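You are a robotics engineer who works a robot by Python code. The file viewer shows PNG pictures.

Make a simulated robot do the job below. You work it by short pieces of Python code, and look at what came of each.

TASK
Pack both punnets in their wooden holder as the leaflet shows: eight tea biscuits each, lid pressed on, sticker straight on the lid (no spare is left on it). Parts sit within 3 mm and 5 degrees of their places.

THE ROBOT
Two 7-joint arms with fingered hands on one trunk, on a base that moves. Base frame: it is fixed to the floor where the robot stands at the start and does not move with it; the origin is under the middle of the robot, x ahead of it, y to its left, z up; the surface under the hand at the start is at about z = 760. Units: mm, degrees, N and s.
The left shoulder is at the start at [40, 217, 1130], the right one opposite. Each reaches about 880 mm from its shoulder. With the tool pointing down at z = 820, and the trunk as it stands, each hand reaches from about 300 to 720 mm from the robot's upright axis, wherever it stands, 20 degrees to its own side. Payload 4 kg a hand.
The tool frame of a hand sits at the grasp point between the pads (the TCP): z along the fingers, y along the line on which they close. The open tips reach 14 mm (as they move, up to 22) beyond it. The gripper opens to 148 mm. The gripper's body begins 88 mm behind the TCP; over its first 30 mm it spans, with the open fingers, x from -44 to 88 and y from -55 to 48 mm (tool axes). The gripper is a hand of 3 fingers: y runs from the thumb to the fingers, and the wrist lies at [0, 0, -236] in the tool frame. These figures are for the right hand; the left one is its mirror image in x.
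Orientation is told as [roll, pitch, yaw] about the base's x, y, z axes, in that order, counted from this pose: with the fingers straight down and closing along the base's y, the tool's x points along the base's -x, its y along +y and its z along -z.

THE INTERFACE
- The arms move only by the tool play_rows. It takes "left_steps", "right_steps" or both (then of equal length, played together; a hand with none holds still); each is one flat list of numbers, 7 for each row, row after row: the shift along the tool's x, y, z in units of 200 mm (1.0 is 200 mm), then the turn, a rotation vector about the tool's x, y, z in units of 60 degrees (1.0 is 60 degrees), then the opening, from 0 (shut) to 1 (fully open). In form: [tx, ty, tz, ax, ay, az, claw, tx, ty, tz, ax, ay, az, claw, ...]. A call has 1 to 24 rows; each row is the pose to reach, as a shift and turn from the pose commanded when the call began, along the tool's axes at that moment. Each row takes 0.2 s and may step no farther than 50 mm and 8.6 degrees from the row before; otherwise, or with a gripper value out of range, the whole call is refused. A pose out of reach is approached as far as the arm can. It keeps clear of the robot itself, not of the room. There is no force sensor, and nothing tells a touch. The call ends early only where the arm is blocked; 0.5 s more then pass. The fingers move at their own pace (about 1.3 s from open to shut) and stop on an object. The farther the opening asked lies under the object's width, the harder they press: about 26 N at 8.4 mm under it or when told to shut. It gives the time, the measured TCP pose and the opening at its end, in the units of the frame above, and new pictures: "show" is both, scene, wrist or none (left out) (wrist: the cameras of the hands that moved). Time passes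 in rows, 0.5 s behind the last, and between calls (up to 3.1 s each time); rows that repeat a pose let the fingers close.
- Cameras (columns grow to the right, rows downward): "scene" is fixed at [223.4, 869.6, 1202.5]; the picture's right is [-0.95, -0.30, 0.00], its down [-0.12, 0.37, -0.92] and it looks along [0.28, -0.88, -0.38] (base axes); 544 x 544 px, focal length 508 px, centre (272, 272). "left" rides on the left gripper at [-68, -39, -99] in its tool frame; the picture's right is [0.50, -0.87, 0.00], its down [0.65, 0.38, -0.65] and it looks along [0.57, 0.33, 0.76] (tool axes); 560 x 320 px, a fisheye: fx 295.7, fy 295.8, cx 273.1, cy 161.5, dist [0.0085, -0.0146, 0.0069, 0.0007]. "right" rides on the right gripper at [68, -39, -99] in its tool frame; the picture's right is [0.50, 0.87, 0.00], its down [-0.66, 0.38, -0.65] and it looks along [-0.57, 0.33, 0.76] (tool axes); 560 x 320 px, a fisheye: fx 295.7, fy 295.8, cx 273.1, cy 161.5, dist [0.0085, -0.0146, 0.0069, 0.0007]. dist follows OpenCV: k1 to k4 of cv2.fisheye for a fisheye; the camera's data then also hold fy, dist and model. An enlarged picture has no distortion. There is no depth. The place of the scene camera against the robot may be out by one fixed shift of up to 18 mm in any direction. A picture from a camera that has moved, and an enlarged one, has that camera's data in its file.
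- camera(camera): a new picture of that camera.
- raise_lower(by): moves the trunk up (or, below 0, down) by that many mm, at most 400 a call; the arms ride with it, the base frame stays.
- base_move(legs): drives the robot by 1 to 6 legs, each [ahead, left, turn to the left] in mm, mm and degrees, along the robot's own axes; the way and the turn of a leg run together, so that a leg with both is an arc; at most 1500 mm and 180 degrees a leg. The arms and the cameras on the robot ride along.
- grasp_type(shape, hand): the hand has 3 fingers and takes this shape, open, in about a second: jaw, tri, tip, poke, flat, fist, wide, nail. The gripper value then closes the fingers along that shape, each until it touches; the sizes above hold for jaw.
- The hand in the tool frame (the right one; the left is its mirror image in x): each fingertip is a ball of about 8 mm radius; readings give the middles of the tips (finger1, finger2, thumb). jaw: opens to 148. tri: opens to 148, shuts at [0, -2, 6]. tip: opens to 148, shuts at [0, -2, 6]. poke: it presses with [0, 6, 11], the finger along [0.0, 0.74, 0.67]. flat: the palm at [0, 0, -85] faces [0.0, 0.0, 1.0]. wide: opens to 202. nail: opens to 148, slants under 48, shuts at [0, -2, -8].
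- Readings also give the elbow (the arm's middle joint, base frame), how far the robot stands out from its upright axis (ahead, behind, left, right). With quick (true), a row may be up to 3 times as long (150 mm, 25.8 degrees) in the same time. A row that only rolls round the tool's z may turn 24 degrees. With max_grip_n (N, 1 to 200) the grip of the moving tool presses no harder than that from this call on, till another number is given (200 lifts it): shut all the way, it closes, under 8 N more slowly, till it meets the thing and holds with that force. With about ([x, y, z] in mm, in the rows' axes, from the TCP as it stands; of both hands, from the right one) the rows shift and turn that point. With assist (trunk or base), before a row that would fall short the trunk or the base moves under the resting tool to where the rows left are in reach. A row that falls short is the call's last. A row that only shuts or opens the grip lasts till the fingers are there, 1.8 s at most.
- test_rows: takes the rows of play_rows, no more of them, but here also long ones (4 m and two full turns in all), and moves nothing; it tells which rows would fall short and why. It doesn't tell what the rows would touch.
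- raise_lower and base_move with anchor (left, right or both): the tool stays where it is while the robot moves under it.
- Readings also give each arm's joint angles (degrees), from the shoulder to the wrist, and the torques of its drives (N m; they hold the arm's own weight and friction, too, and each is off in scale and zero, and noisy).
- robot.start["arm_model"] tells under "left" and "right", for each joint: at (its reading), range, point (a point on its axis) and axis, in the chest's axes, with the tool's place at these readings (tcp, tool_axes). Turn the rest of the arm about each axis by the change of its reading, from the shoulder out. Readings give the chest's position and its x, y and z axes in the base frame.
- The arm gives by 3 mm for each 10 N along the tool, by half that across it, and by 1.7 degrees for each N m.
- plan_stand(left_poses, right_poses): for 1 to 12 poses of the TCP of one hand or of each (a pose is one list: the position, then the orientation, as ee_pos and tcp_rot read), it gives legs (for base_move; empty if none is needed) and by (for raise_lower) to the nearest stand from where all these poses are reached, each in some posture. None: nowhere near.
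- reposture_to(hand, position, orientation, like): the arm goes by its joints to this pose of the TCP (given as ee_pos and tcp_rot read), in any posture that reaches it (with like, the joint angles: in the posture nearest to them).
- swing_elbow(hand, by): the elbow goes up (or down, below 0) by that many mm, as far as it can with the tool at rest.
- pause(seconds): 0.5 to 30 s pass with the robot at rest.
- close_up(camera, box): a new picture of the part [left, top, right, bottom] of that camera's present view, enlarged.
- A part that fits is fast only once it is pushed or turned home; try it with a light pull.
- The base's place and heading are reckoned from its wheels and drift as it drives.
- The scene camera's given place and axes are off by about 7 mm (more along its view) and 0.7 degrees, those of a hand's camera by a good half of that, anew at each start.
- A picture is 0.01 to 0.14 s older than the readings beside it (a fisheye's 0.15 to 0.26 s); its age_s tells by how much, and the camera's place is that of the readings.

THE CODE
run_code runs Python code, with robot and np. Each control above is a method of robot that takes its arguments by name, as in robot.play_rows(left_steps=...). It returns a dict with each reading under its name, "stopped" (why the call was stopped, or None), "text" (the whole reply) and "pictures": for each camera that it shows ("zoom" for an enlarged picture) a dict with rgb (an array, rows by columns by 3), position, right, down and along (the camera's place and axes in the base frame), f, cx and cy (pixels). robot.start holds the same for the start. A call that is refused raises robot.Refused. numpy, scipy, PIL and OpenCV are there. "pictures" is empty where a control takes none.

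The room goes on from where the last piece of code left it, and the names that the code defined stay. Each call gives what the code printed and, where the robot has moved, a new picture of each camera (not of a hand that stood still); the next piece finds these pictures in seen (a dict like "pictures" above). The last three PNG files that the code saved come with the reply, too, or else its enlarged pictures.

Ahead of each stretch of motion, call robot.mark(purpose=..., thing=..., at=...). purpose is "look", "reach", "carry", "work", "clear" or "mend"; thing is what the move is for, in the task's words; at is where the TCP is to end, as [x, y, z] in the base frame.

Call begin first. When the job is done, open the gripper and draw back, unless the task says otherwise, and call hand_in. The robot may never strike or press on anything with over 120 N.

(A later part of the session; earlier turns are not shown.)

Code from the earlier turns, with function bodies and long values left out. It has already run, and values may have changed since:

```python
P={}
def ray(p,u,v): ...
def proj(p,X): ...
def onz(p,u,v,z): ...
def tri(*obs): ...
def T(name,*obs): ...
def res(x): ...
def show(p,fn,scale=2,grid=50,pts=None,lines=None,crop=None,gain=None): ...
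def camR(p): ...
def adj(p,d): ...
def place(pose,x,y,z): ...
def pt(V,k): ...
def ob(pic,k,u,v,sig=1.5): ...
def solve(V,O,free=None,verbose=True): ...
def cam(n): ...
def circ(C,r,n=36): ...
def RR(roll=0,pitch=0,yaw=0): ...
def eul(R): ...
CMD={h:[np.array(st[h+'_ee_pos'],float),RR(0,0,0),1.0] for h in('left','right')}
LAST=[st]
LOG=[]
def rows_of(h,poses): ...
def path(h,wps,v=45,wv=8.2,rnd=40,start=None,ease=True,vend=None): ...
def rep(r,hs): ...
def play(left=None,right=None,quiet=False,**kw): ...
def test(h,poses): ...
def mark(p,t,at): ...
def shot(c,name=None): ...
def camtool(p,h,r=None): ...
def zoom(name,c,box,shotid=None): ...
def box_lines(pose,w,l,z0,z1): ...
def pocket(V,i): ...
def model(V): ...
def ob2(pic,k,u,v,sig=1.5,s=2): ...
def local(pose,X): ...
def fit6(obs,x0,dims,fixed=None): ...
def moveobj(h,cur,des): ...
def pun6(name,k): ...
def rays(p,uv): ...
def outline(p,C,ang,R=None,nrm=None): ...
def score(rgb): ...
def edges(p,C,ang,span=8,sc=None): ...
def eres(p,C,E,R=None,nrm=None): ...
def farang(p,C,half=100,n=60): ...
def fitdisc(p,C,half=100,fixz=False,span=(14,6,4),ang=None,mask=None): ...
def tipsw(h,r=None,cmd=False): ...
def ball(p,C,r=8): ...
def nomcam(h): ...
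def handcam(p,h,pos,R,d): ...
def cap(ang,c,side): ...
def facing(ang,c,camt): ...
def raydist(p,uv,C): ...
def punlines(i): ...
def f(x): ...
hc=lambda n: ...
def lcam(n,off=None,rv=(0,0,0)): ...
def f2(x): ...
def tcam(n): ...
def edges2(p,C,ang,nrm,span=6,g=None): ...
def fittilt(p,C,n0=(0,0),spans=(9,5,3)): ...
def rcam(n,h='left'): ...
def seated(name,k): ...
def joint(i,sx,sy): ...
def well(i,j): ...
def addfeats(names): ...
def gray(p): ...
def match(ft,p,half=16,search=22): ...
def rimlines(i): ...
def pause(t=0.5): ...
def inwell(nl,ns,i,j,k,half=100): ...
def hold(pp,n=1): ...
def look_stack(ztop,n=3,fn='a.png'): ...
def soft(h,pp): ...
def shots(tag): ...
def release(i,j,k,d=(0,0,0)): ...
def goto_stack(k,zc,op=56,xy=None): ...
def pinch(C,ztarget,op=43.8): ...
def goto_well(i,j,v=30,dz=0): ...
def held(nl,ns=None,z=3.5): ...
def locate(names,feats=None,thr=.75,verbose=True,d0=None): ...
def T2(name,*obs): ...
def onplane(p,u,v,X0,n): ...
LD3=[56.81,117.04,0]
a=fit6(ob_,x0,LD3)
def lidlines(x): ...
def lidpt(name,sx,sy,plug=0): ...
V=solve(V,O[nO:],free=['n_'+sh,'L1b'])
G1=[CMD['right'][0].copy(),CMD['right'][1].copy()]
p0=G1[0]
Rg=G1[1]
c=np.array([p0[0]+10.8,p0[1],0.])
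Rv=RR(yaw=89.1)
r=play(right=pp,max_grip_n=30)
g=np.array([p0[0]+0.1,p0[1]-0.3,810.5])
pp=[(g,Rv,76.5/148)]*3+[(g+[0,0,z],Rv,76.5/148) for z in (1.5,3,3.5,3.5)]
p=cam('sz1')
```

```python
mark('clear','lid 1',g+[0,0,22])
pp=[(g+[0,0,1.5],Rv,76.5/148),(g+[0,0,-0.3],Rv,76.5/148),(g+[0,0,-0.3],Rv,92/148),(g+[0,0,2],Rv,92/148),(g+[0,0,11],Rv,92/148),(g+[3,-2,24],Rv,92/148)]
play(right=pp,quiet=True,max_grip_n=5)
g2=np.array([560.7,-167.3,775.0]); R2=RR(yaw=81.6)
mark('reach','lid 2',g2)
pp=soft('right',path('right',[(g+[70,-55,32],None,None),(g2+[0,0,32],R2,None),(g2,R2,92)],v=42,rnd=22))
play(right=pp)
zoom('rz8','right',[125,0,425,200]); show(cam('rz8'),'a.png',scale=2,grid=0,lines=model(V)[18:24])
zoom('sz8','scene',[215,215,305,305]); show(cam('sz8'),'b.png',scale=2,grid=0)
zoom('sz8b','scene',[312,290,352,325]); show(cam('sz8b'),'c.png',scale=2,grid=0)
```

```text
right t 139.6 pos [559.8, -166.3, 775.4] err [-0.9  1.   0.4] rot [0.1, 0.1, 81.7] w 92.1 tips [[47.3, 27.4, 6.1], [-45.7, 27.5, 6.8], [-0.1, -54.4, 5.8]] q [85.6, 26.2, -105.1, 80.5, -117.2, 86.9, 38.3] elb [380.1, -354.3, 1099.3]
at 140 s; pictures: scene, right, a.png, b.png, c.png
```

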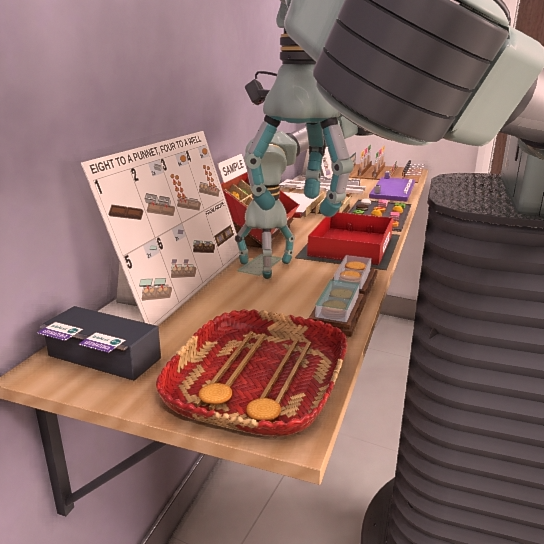

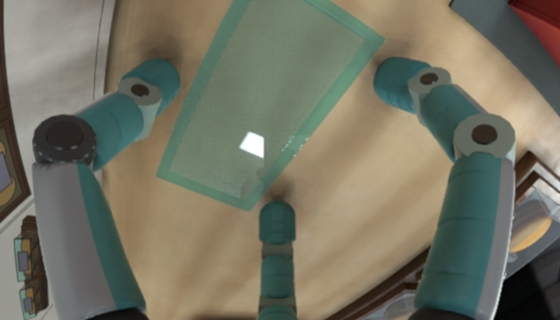

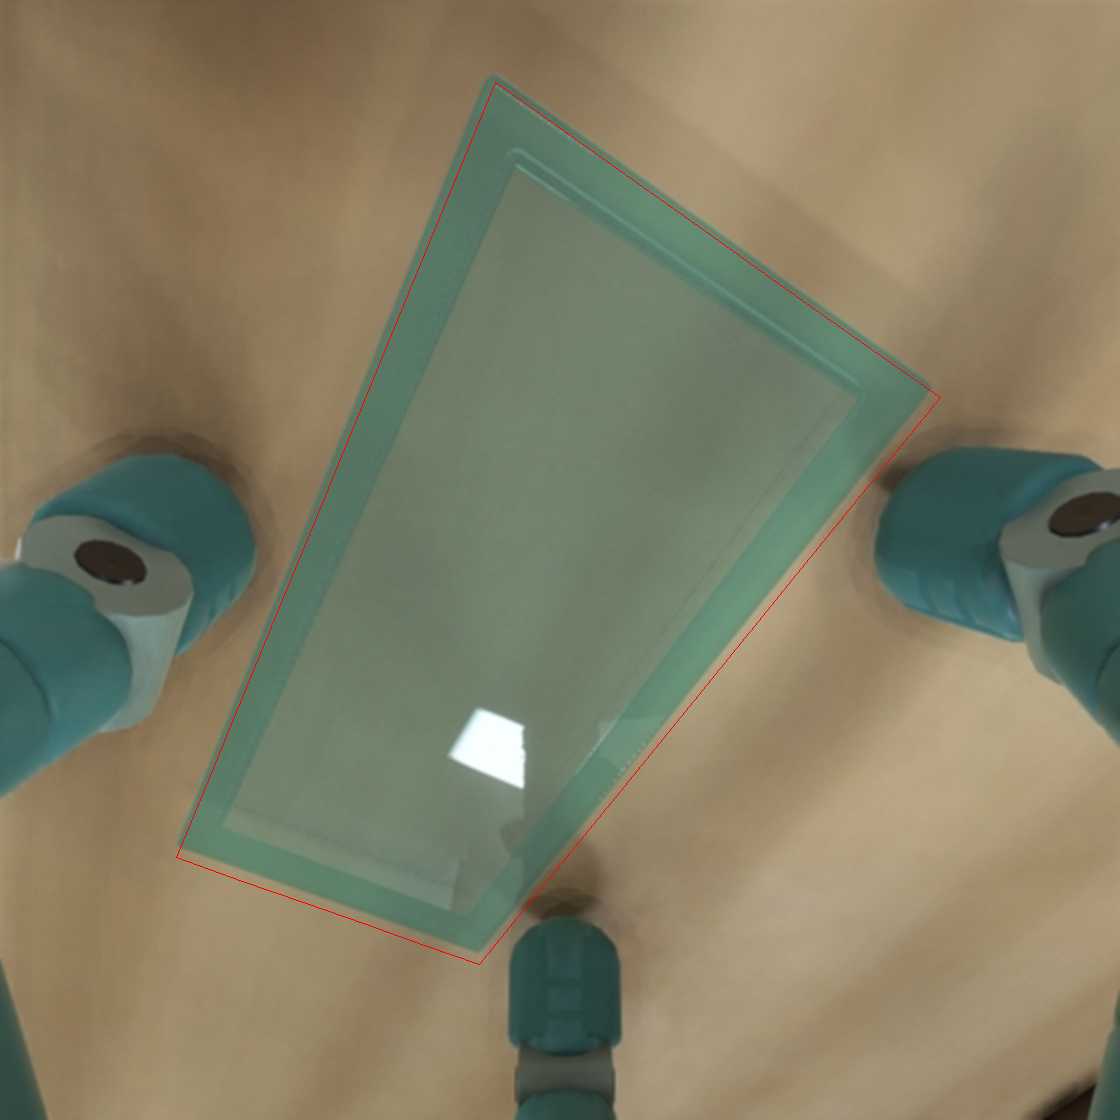

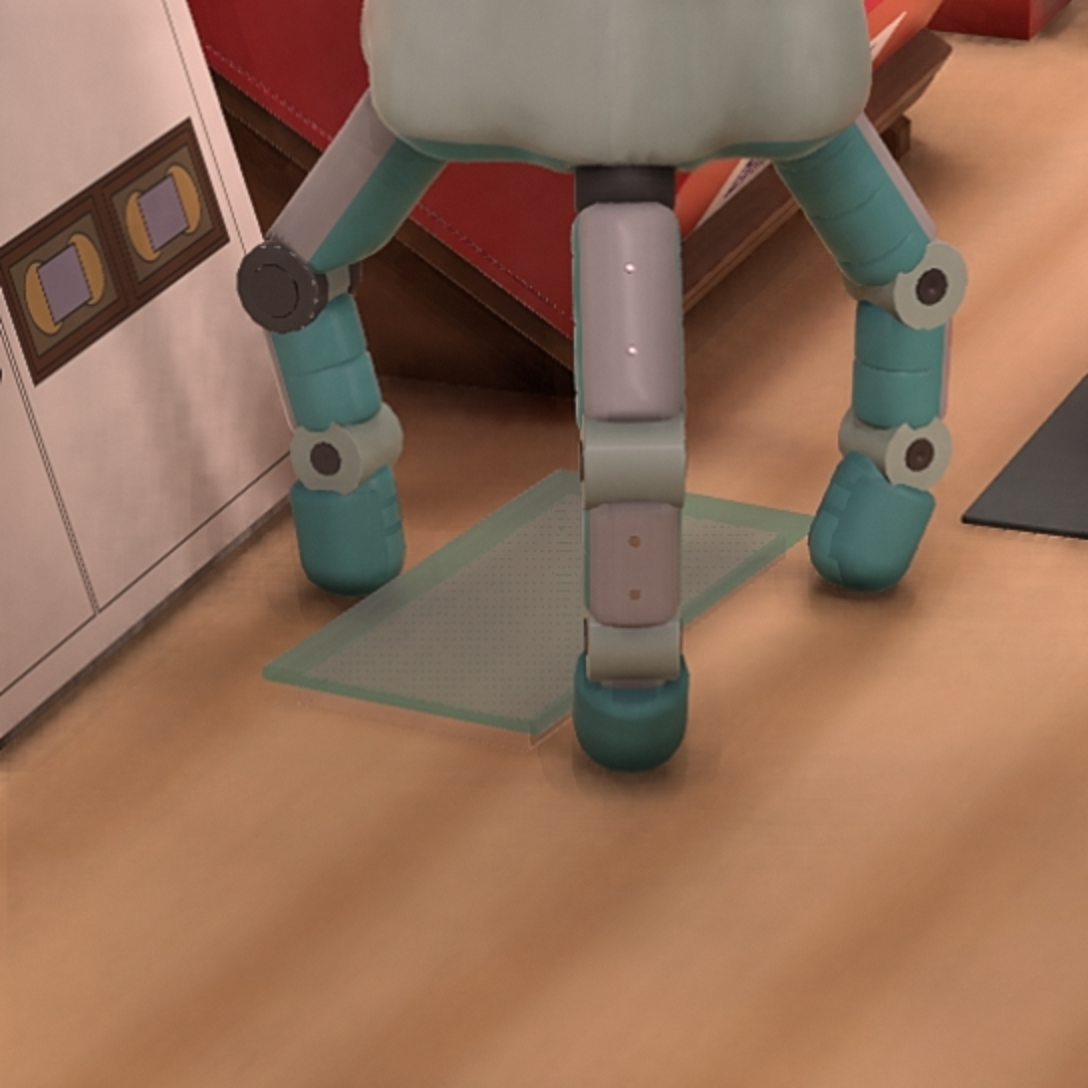

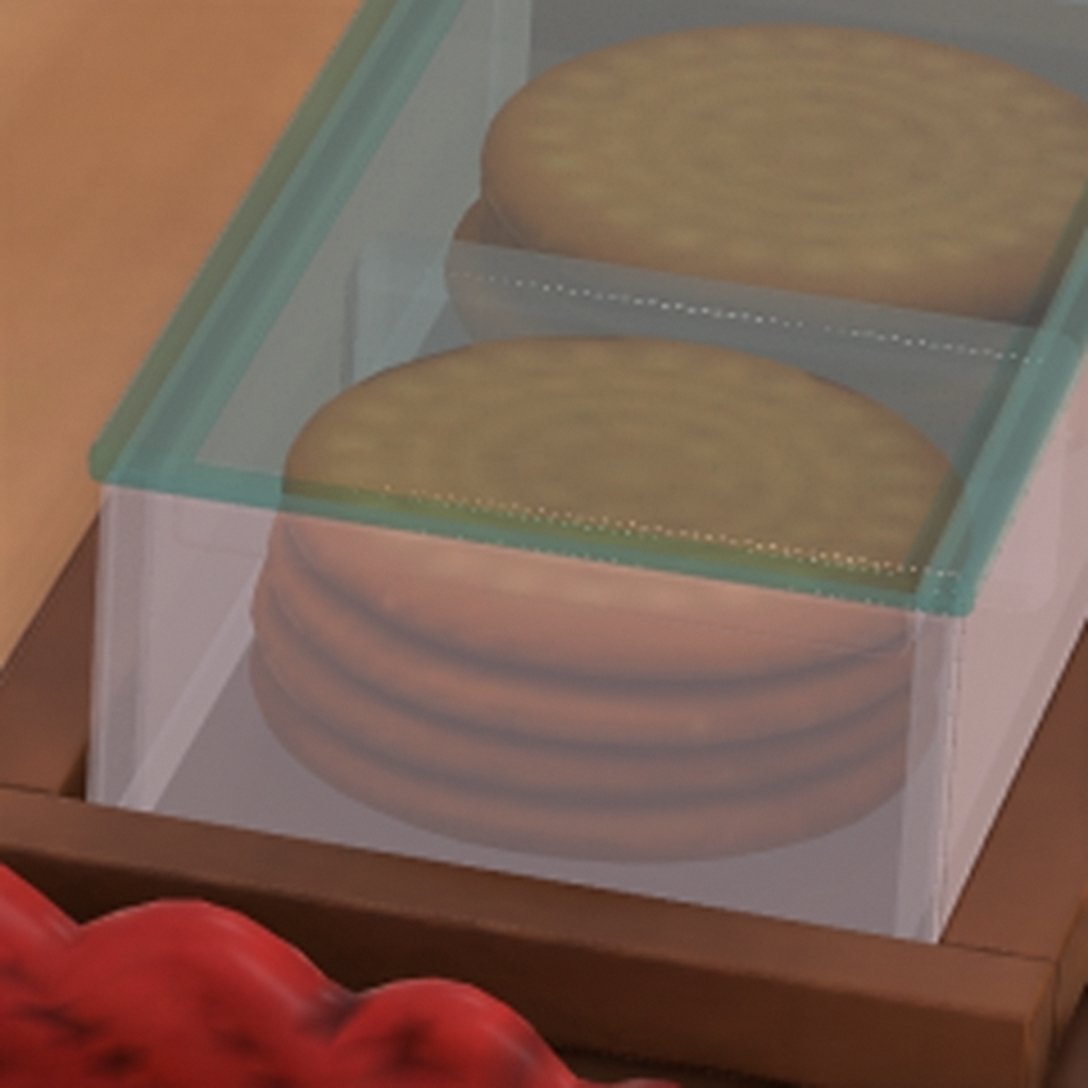

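```python
def incam(n,x):
    p=cam(n); C=camR(p); c0,M=nomcam('right'); return M@(C.T@(x[:3]-p['position']))+c0
a2=fit6([('rz8',(1,-1,0),493,73),('rz8',(-1,-1,0),931,387),('rz8',(1,1,0),179,846),('rz8',(-1,1,0),480,952)],[571,-168,768,0,0,-8],LD3)
print(incam('rz8',a2),incam('rz2',a))
a0=fit6([('rz0',(1,-1,0),2*254.5,2*150),('rz0',(-1,-1,0),2*340,2*208),('rz0',(1,1,0),2*194,2*295),('rz0',(-1,1,0),2*251,2*314)],[581,9,768,0,0,-8],LD3)
print(incam('rz0',a0))
# tip heights from the scene camera
tips=np.array(LAST[0]['right_fingertips']); p=cam('sz8')
Cs_=[CMD['right'][0]+[-.5,1,-.5]+CMD['right'][1]@t for t in tips]
show(p,'b.png',scale=2,grid=0,lines=[ball(p,C) for C in Cs_]+model(V)[18:24])
```

```text
[ 571.98 -169.08  765.27   -0.06   -0.25   -8.34] [-0.1  0.5  0.4 -0.5 -0.  -0.1 -0.5  0. ]
[  3.97 -13.4   10.21] [  3.56 -12.18   6.87]
[578.81   8.45 768.81  -0.77  -1.71  -7.34] [ 0.1 -0.7 -0.6  0.8  0.2  0.2  0.6 -0.1]
[  3.33 -12.27   5.69]
at 140 s; pictures: b.png
```

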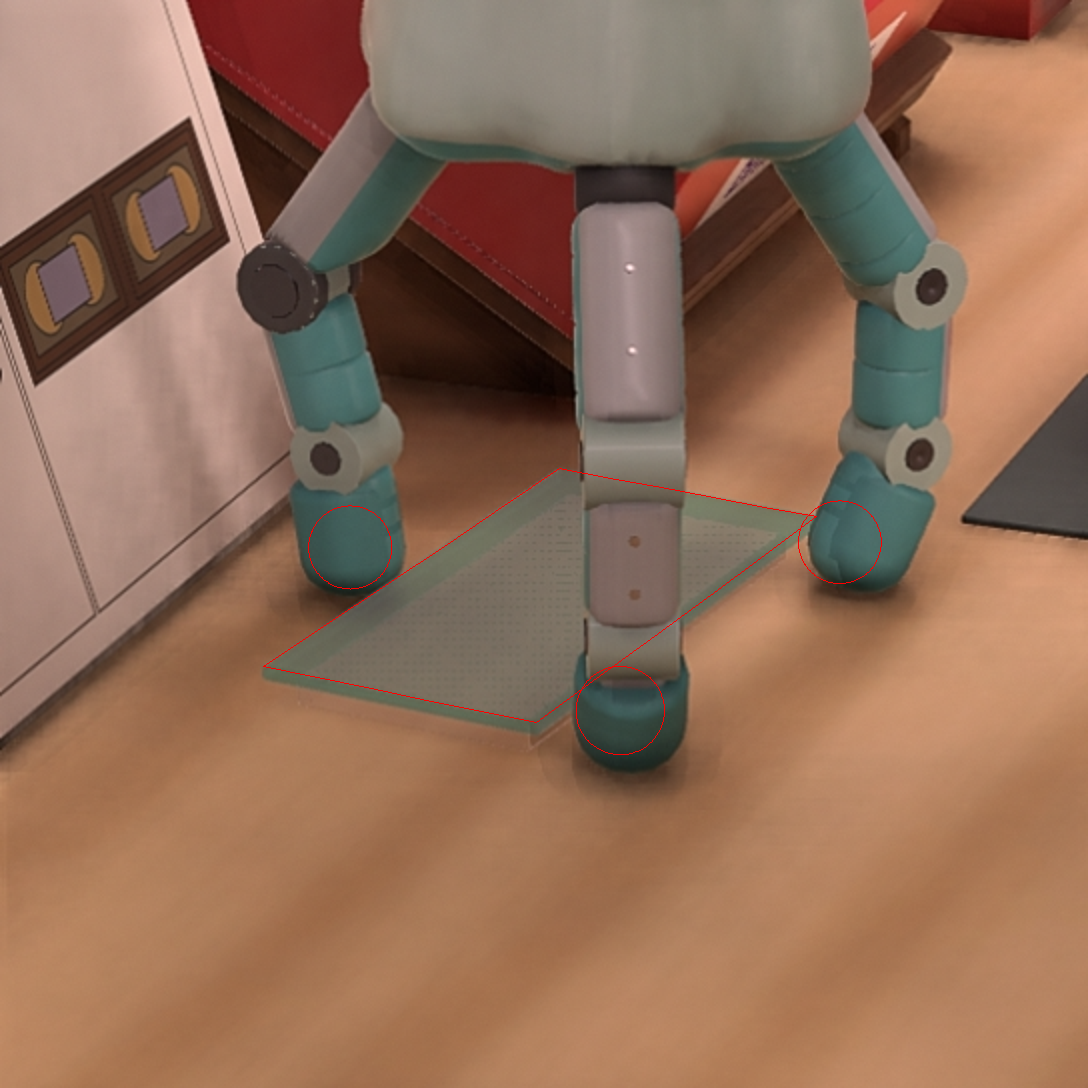

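```python
show(cam('rl'),'a.png',scale=2,grid=0); 
Rq=RR(yaw=82.5); p=cam('sl'); print(P['sl']['shot'],P['rl']['shot'],[ (l[0]['t'],l[0]['right_ee_pos'],l[0]['right_width'],l[1]['right'][0]) for l in LOG[-14:]])
Cs_=[np.array([569.9,9.8,775])+[-.5,1,-.5]+Rq@t for t in tips]
show(p,'b.png',scale=2,grid=0,lines=[ball(p,C) for C in Cs_]+model(V)[12:18])
zoom('rz8c','right',[125,0,425,200]); print(P['rz8c']['rgb'].astype(float).__sub__(P['rz8']['rgb']).std())
```

```text
ts112.9 tr112.9 [(104.7, [468.2, -366.9, 929.1], 98.2, array([ 470., -370.,  930.])), (106.1, [468.3, -367.0, 929.0], 98.2, array([ 470., -370.,  930.])), (111.5, [468.3, -367.1, 929.0], 98.2, array([ 470., -370.,  930.])), (112.9, [468.3, -367.1, 929.0], 98.2, array([ 470., -370.,  930.])), (117.4, [569.8, 13.0, 795.9], 91.3, array([569.71,  10.11, 797.2 ])), (121.0, [568.7, 11.1, 774.7], 77.1, array([569.9,   9.8, 775. ])), (123.0, [569.0, 10.3, 838.8], 76.8, array([569.9,   9.8, 838.5])), (125.2, [344.5, 10.5, 822.9], 76.8, array([345.98,   8.67, 822.8 ])), (126.9, [345.6, 10.9, 813.2], 76.8, array([346.09,   8.26, 812.7 ])), (130.8, [357.2, 9.5, 819.4], 26.0, array([356.89,   8.26, 811.5 ])), (132.8, [346.4, 9.3, 809.2], 92.2, array([346.19,   7.96, 810.5 ])), (134.7, [346.1, 11.1, 811.2], 76.8, array([346.19,   7.96, 814.  ])), (137.3, [349.1, 7.8, 834.2], 92.1, array([349.19,   5.96, 834.5 ])), (139.6, [559.8, -166.3, 775.4], 92.1, array([ 560.7, -167.3,  775. ]))]
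3.25506010256632
at 140 s; pictures: a.png, b.png
```

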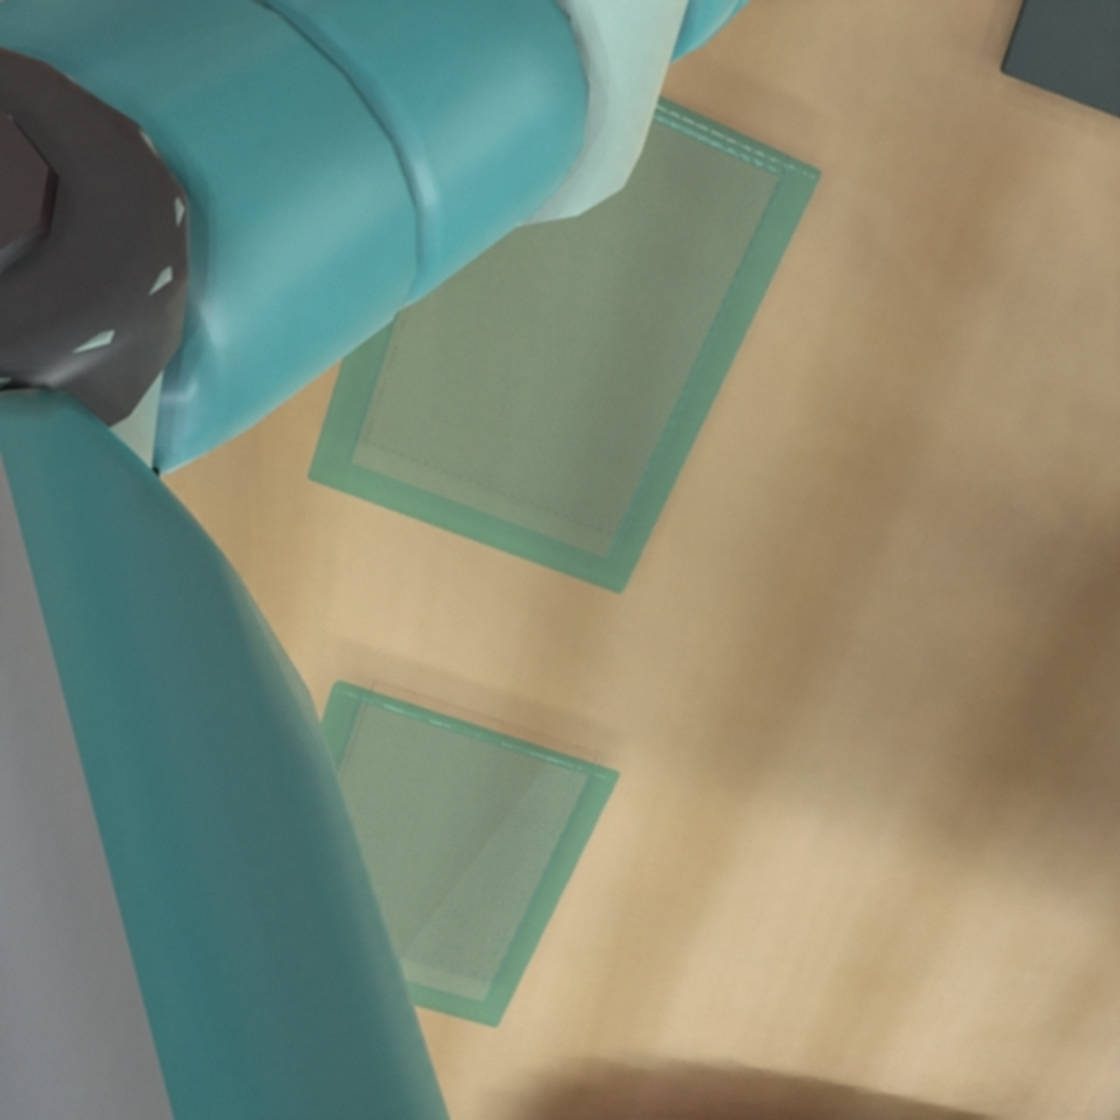

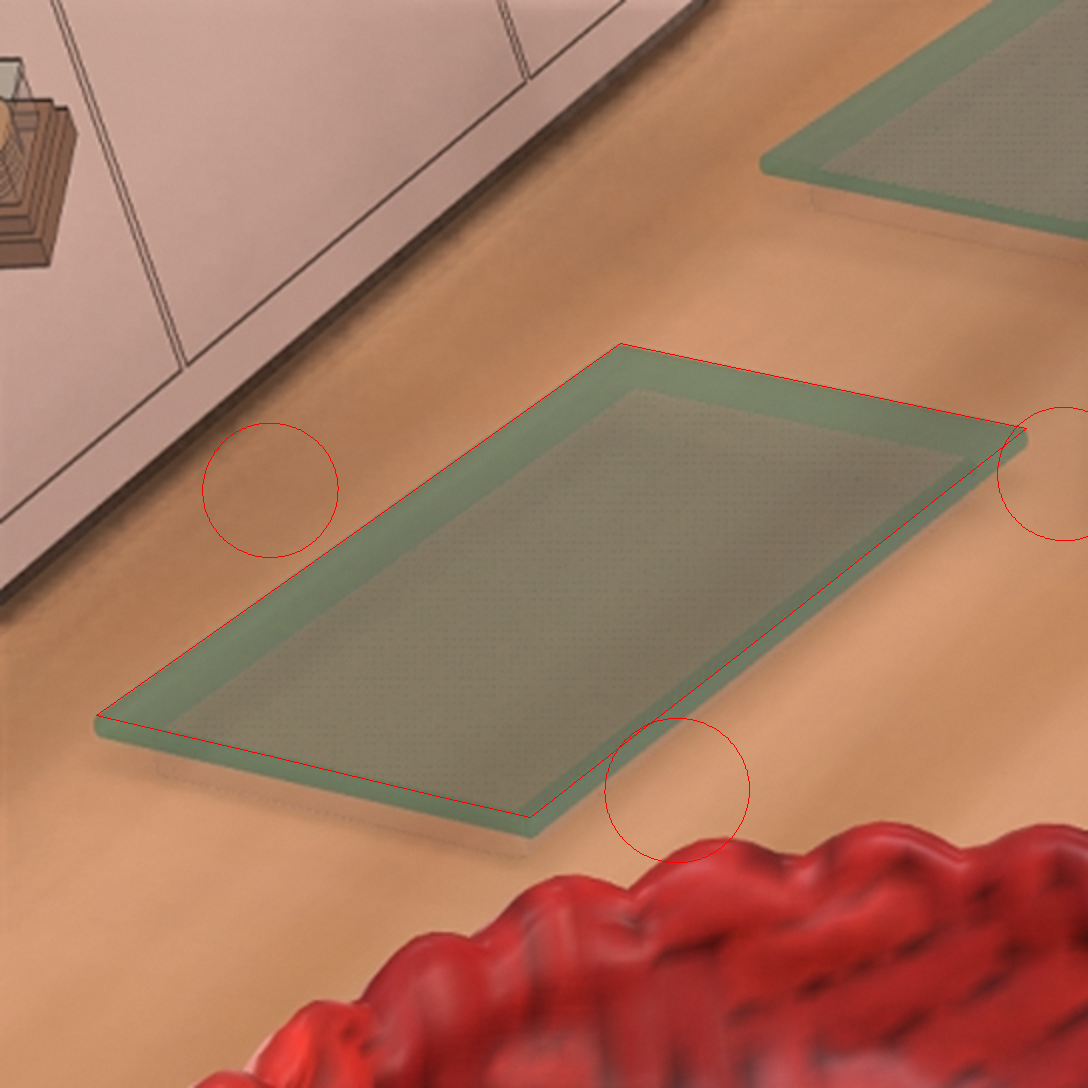

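```python
g2=np.array([561.2,-167.4,774.2])
pp=[(g2,R2,88/148)]+[(g2,R2,76.5/148)]*4
play(right=pp,max_grip_n=5)
zoom('rz9','right',[125,0,425,200]); show(cam('rz9'),'a.png',scale=2,grid=0)
zoom('sz9','scene',[215,215,305,305]); show(cam('sz9'),'b.png',scale=2,grid=0,lines=model(V)[18:24])
```

```text
right t 141.5 pos [560.3, -166.2, 774.7] err [-0.9  1.2  0.5] rot [0.1, 0.0, 81.7] w 76.9 tips [[38.4, 23.0, 4.8], [-38.1, 23.1, 4.8], [0.2, -48.0, 5.7]] q [85.5, 26.1, -105.0, 80.2, -117.1, 86.8, 38.0] elb [378.9, -349.4, 1095.4]
at 142 s; pictures: scene, right, a.png, b.png
```

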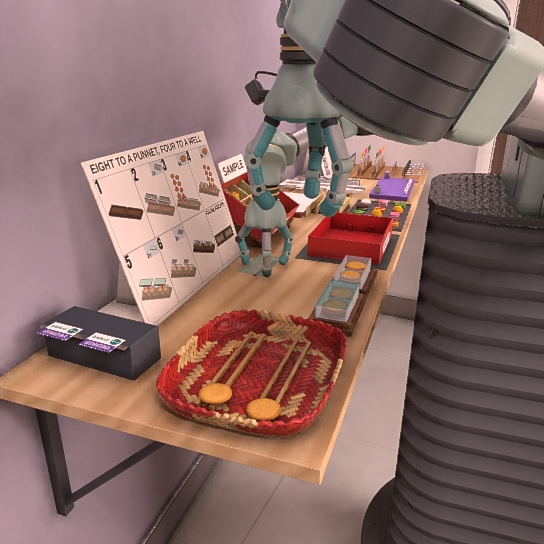

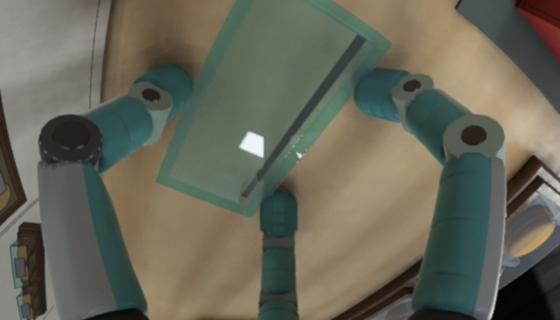

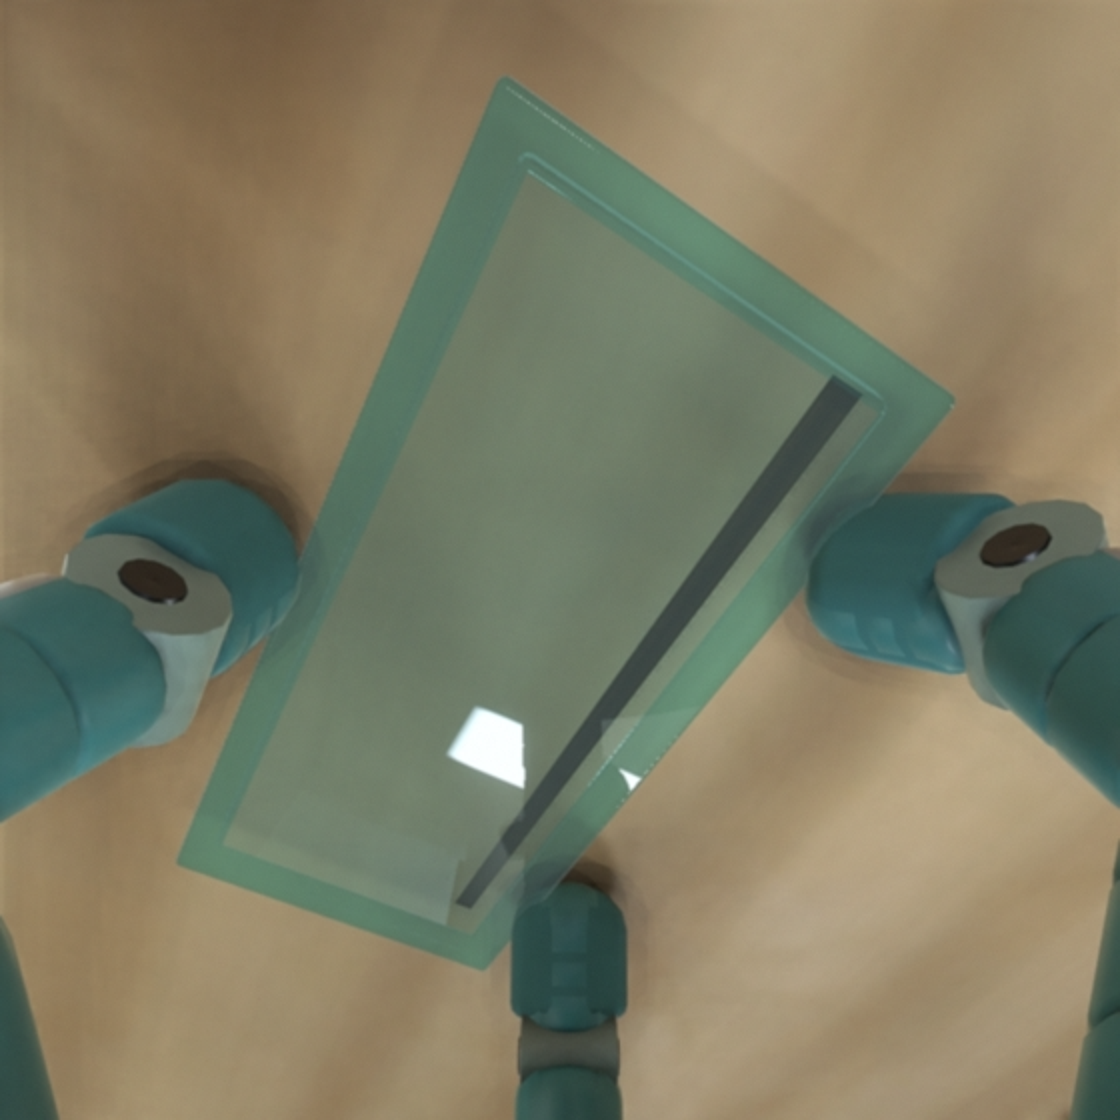

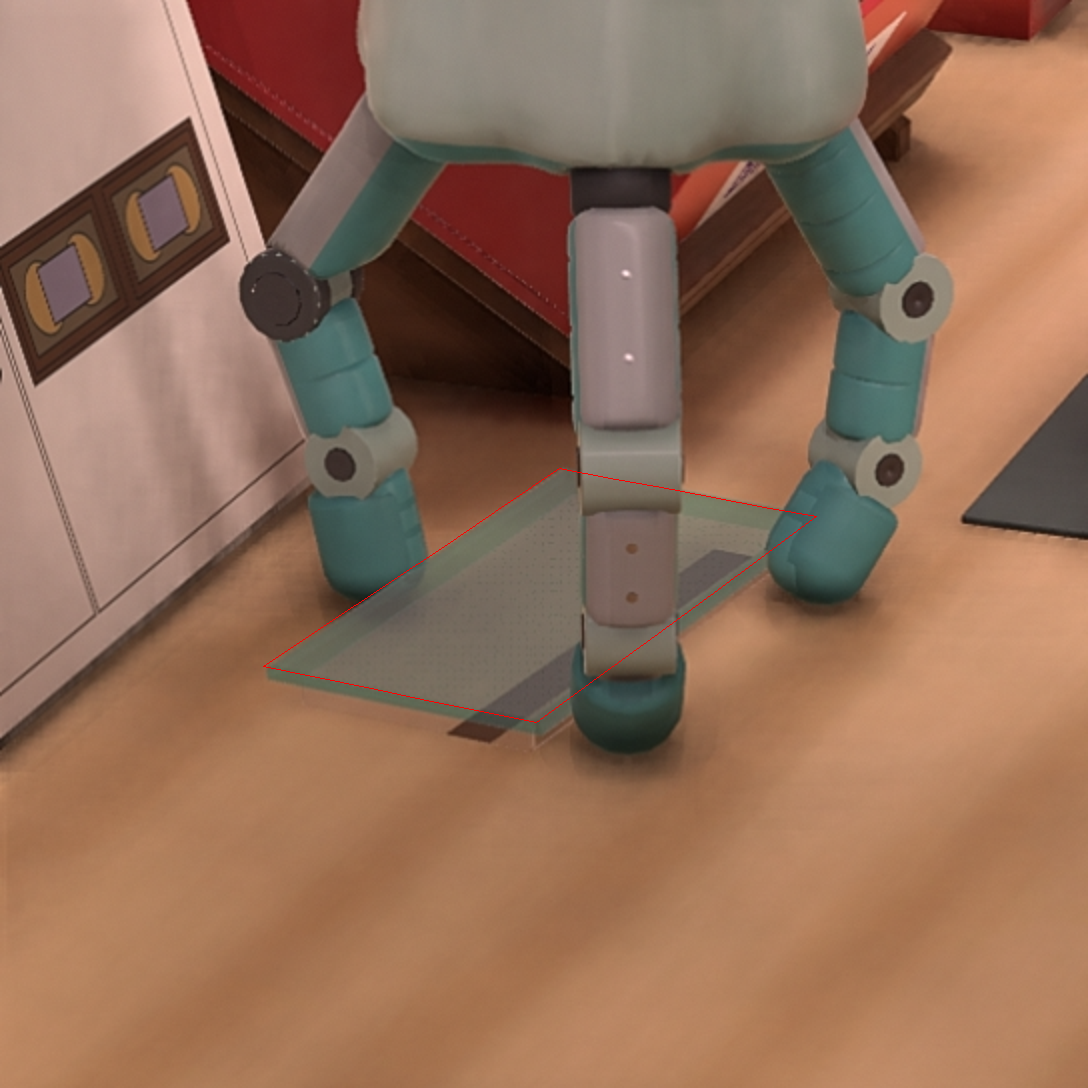

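```python
cur=[571.6,-168.9,767.0,0,0,-8.35]; des=[354.9,-140.74,814.5,0,0,-1.02]
tp_,Rt_=moveobj('right',cur,des); print(tp_,eul(Rt_))
w=CMD['right'][2]; st_=[g2+[0,0,6],R2,w]
pp=[(g2+[0,0,2],R2,w),tuple(st_)]+soft('right',path('right',[(g2+[-10,0,56],None,None),(tp_+[60,-5,20],Rt_,None),(tp_+[10,0,8],Rt_,None),(tp_,Rt_,None)],v=36,rnd=25,start=st_))
mark('carry','lid 2 onto the second punnet',tp_)
play(right=pp)
zoom('rz10','right',[125,0,425,200]); show(cam('rz10'),'a.png',scale=2,grid=0)
zoom('rz10a','right',[230,0,400,90]); zoom('rz10b','right',[150,130,290,230]); show(cam('rz10b'),'b.png',scale=2,grid=0)
zoom('sz10','scene',[322,238,382,298]); show(cam('sz10'),'c.png',scale=2,grid=0)
```

```text
[ 344.39 -140.58  821.7 ] [ 0.    0.   88.93]
right t 144.2 pos [343.5, -139.2, 821.2] err [-0.89  1.38 -0.5 ] rot [0.0, 0.2, 88.7] w 76.9 tips [[39.1, 23.2, 6.2], [-38.0, 23.7, 5.7], [0.2, -48.0, 5.7]] q [89.5, 33.9, -105.9, 133.1, -130.3, 95.2, 73.1] elb [358.6, -396.4, 1119.3]
at 144 s; pictures: scene, right, a.png, b.png, c.png
```

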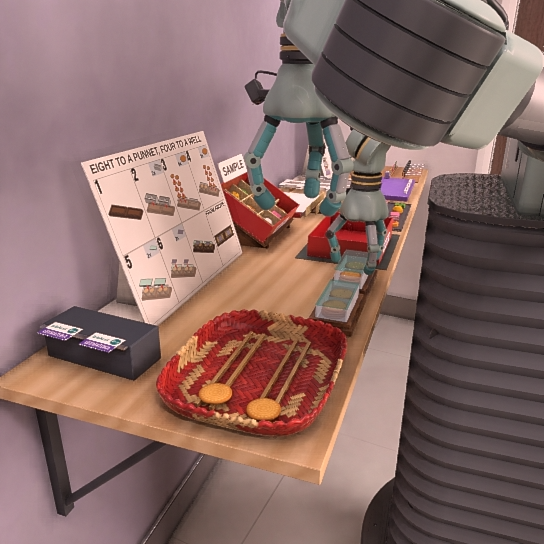

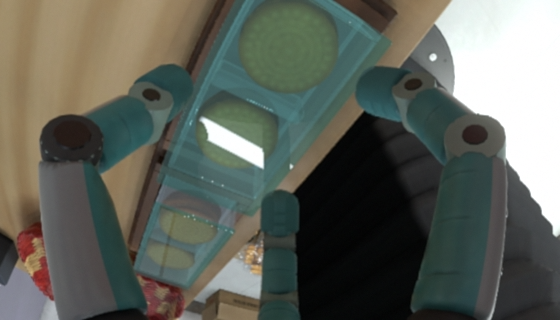

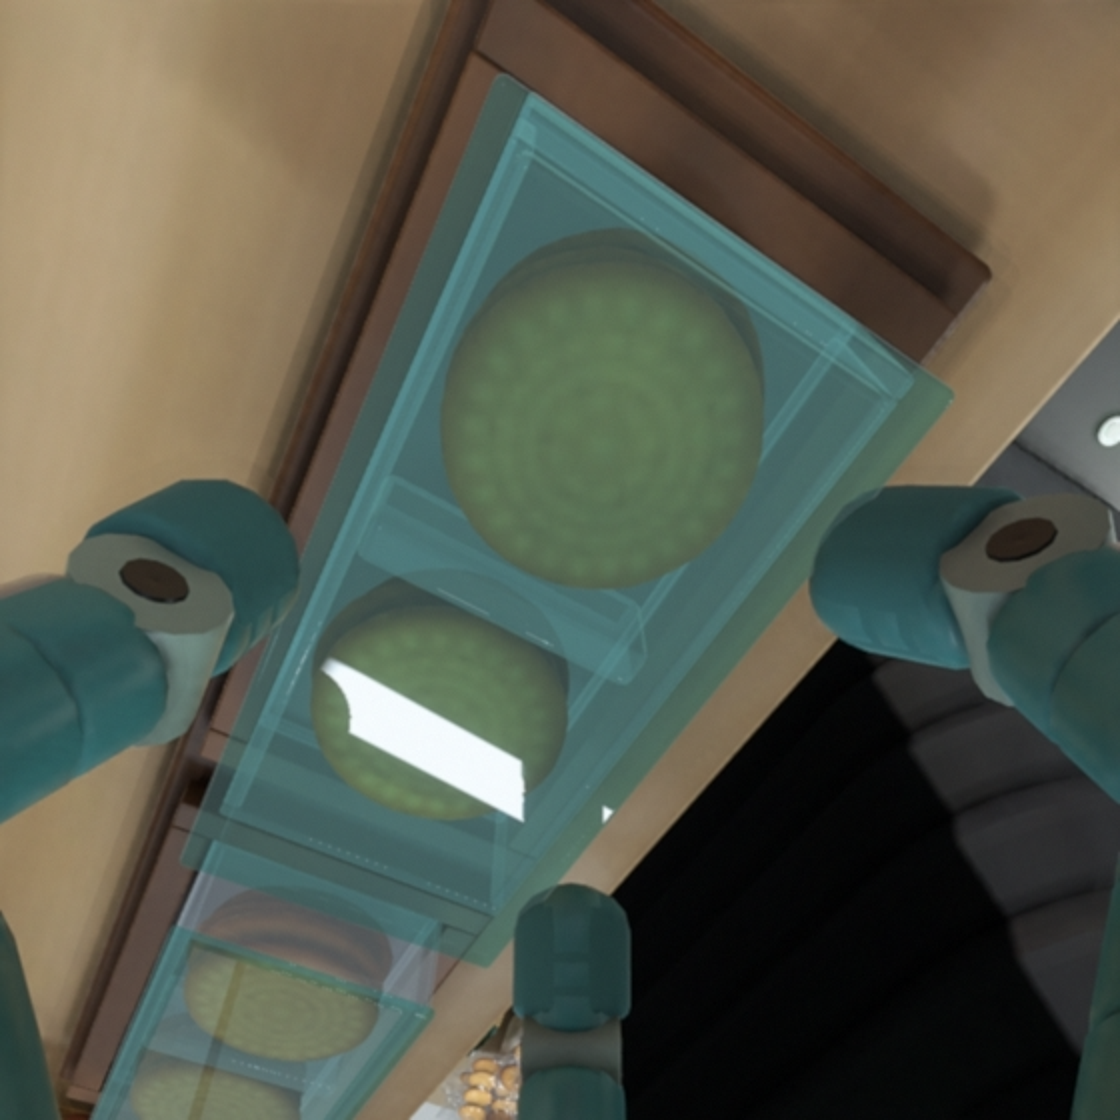

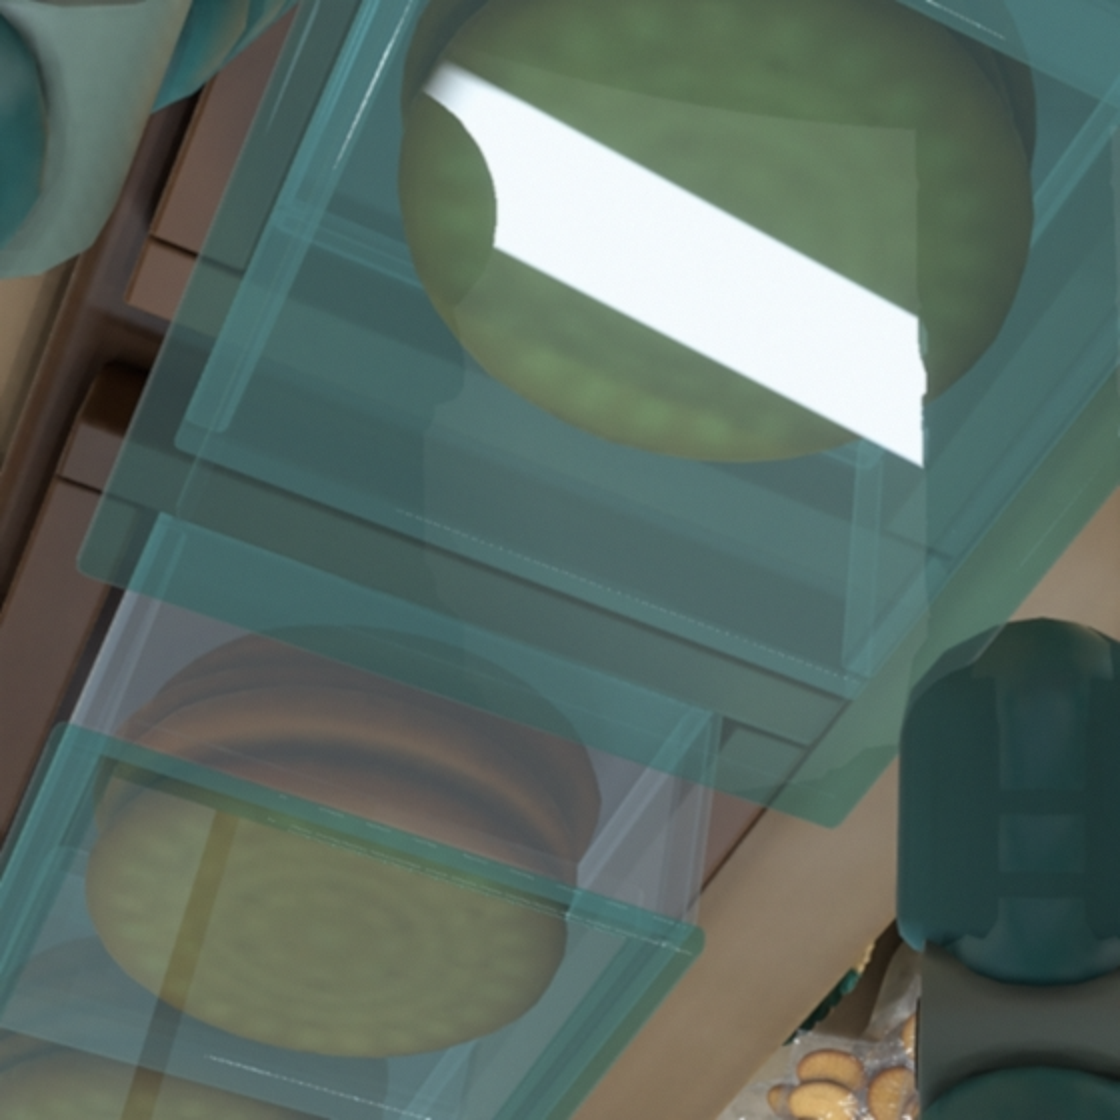

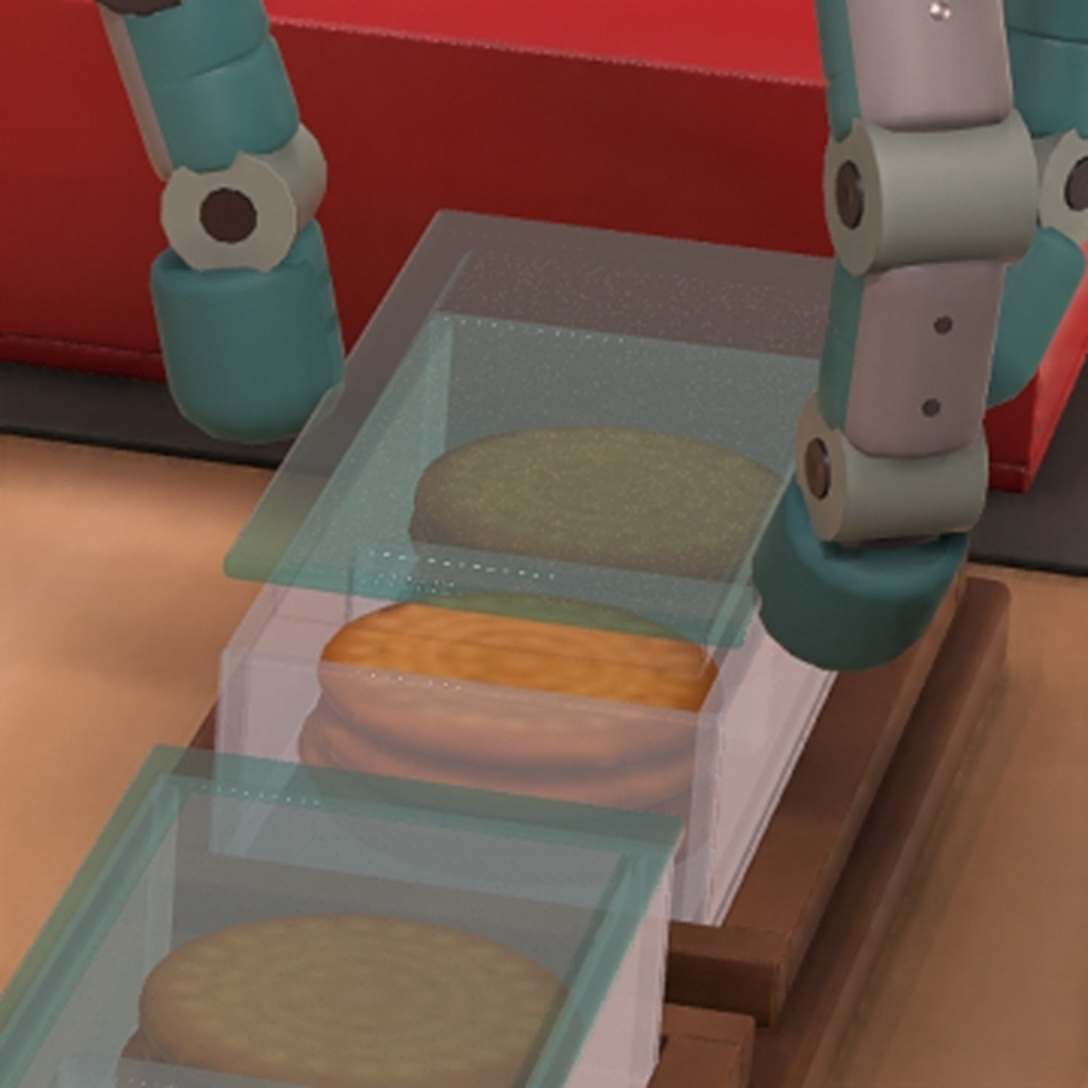

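```python
r=pause(0.5); rep(r,['right'])
zoom('rz11','right',[125,0,425,200]); show(cam('rz11'),'a.png',scale=2,grid=0)
zoom('rz11a','right',[230,0,400,90]); zoom('rz11b','right',[150,130,290,230]); show(cam('rz11b'),'b.png',scale=2,grid=0)
zoom('sz11','scene',[322,238,382,298]); show(cam('sz11'),'c.png',scale=2,grid=0)
```

```text
right t 144.7 pos [343.2, -139.2, 821.1] err [-1.19  1.38 -0.6 ] rot [0.1, 0.2, 88.7] w 76.9 tips [[39.1, 23.2, 6.2], [-38.0, 23.7, 5.7], [0.2, -48.0, 5.7]] q [89.5, 33.9, -105.9, 133.1, -130.2, 95.2, 73.0] elb [358.6, -396.4, 1119.3]
at 145 s; pictures: scene, a.png, b.png, c.png
```

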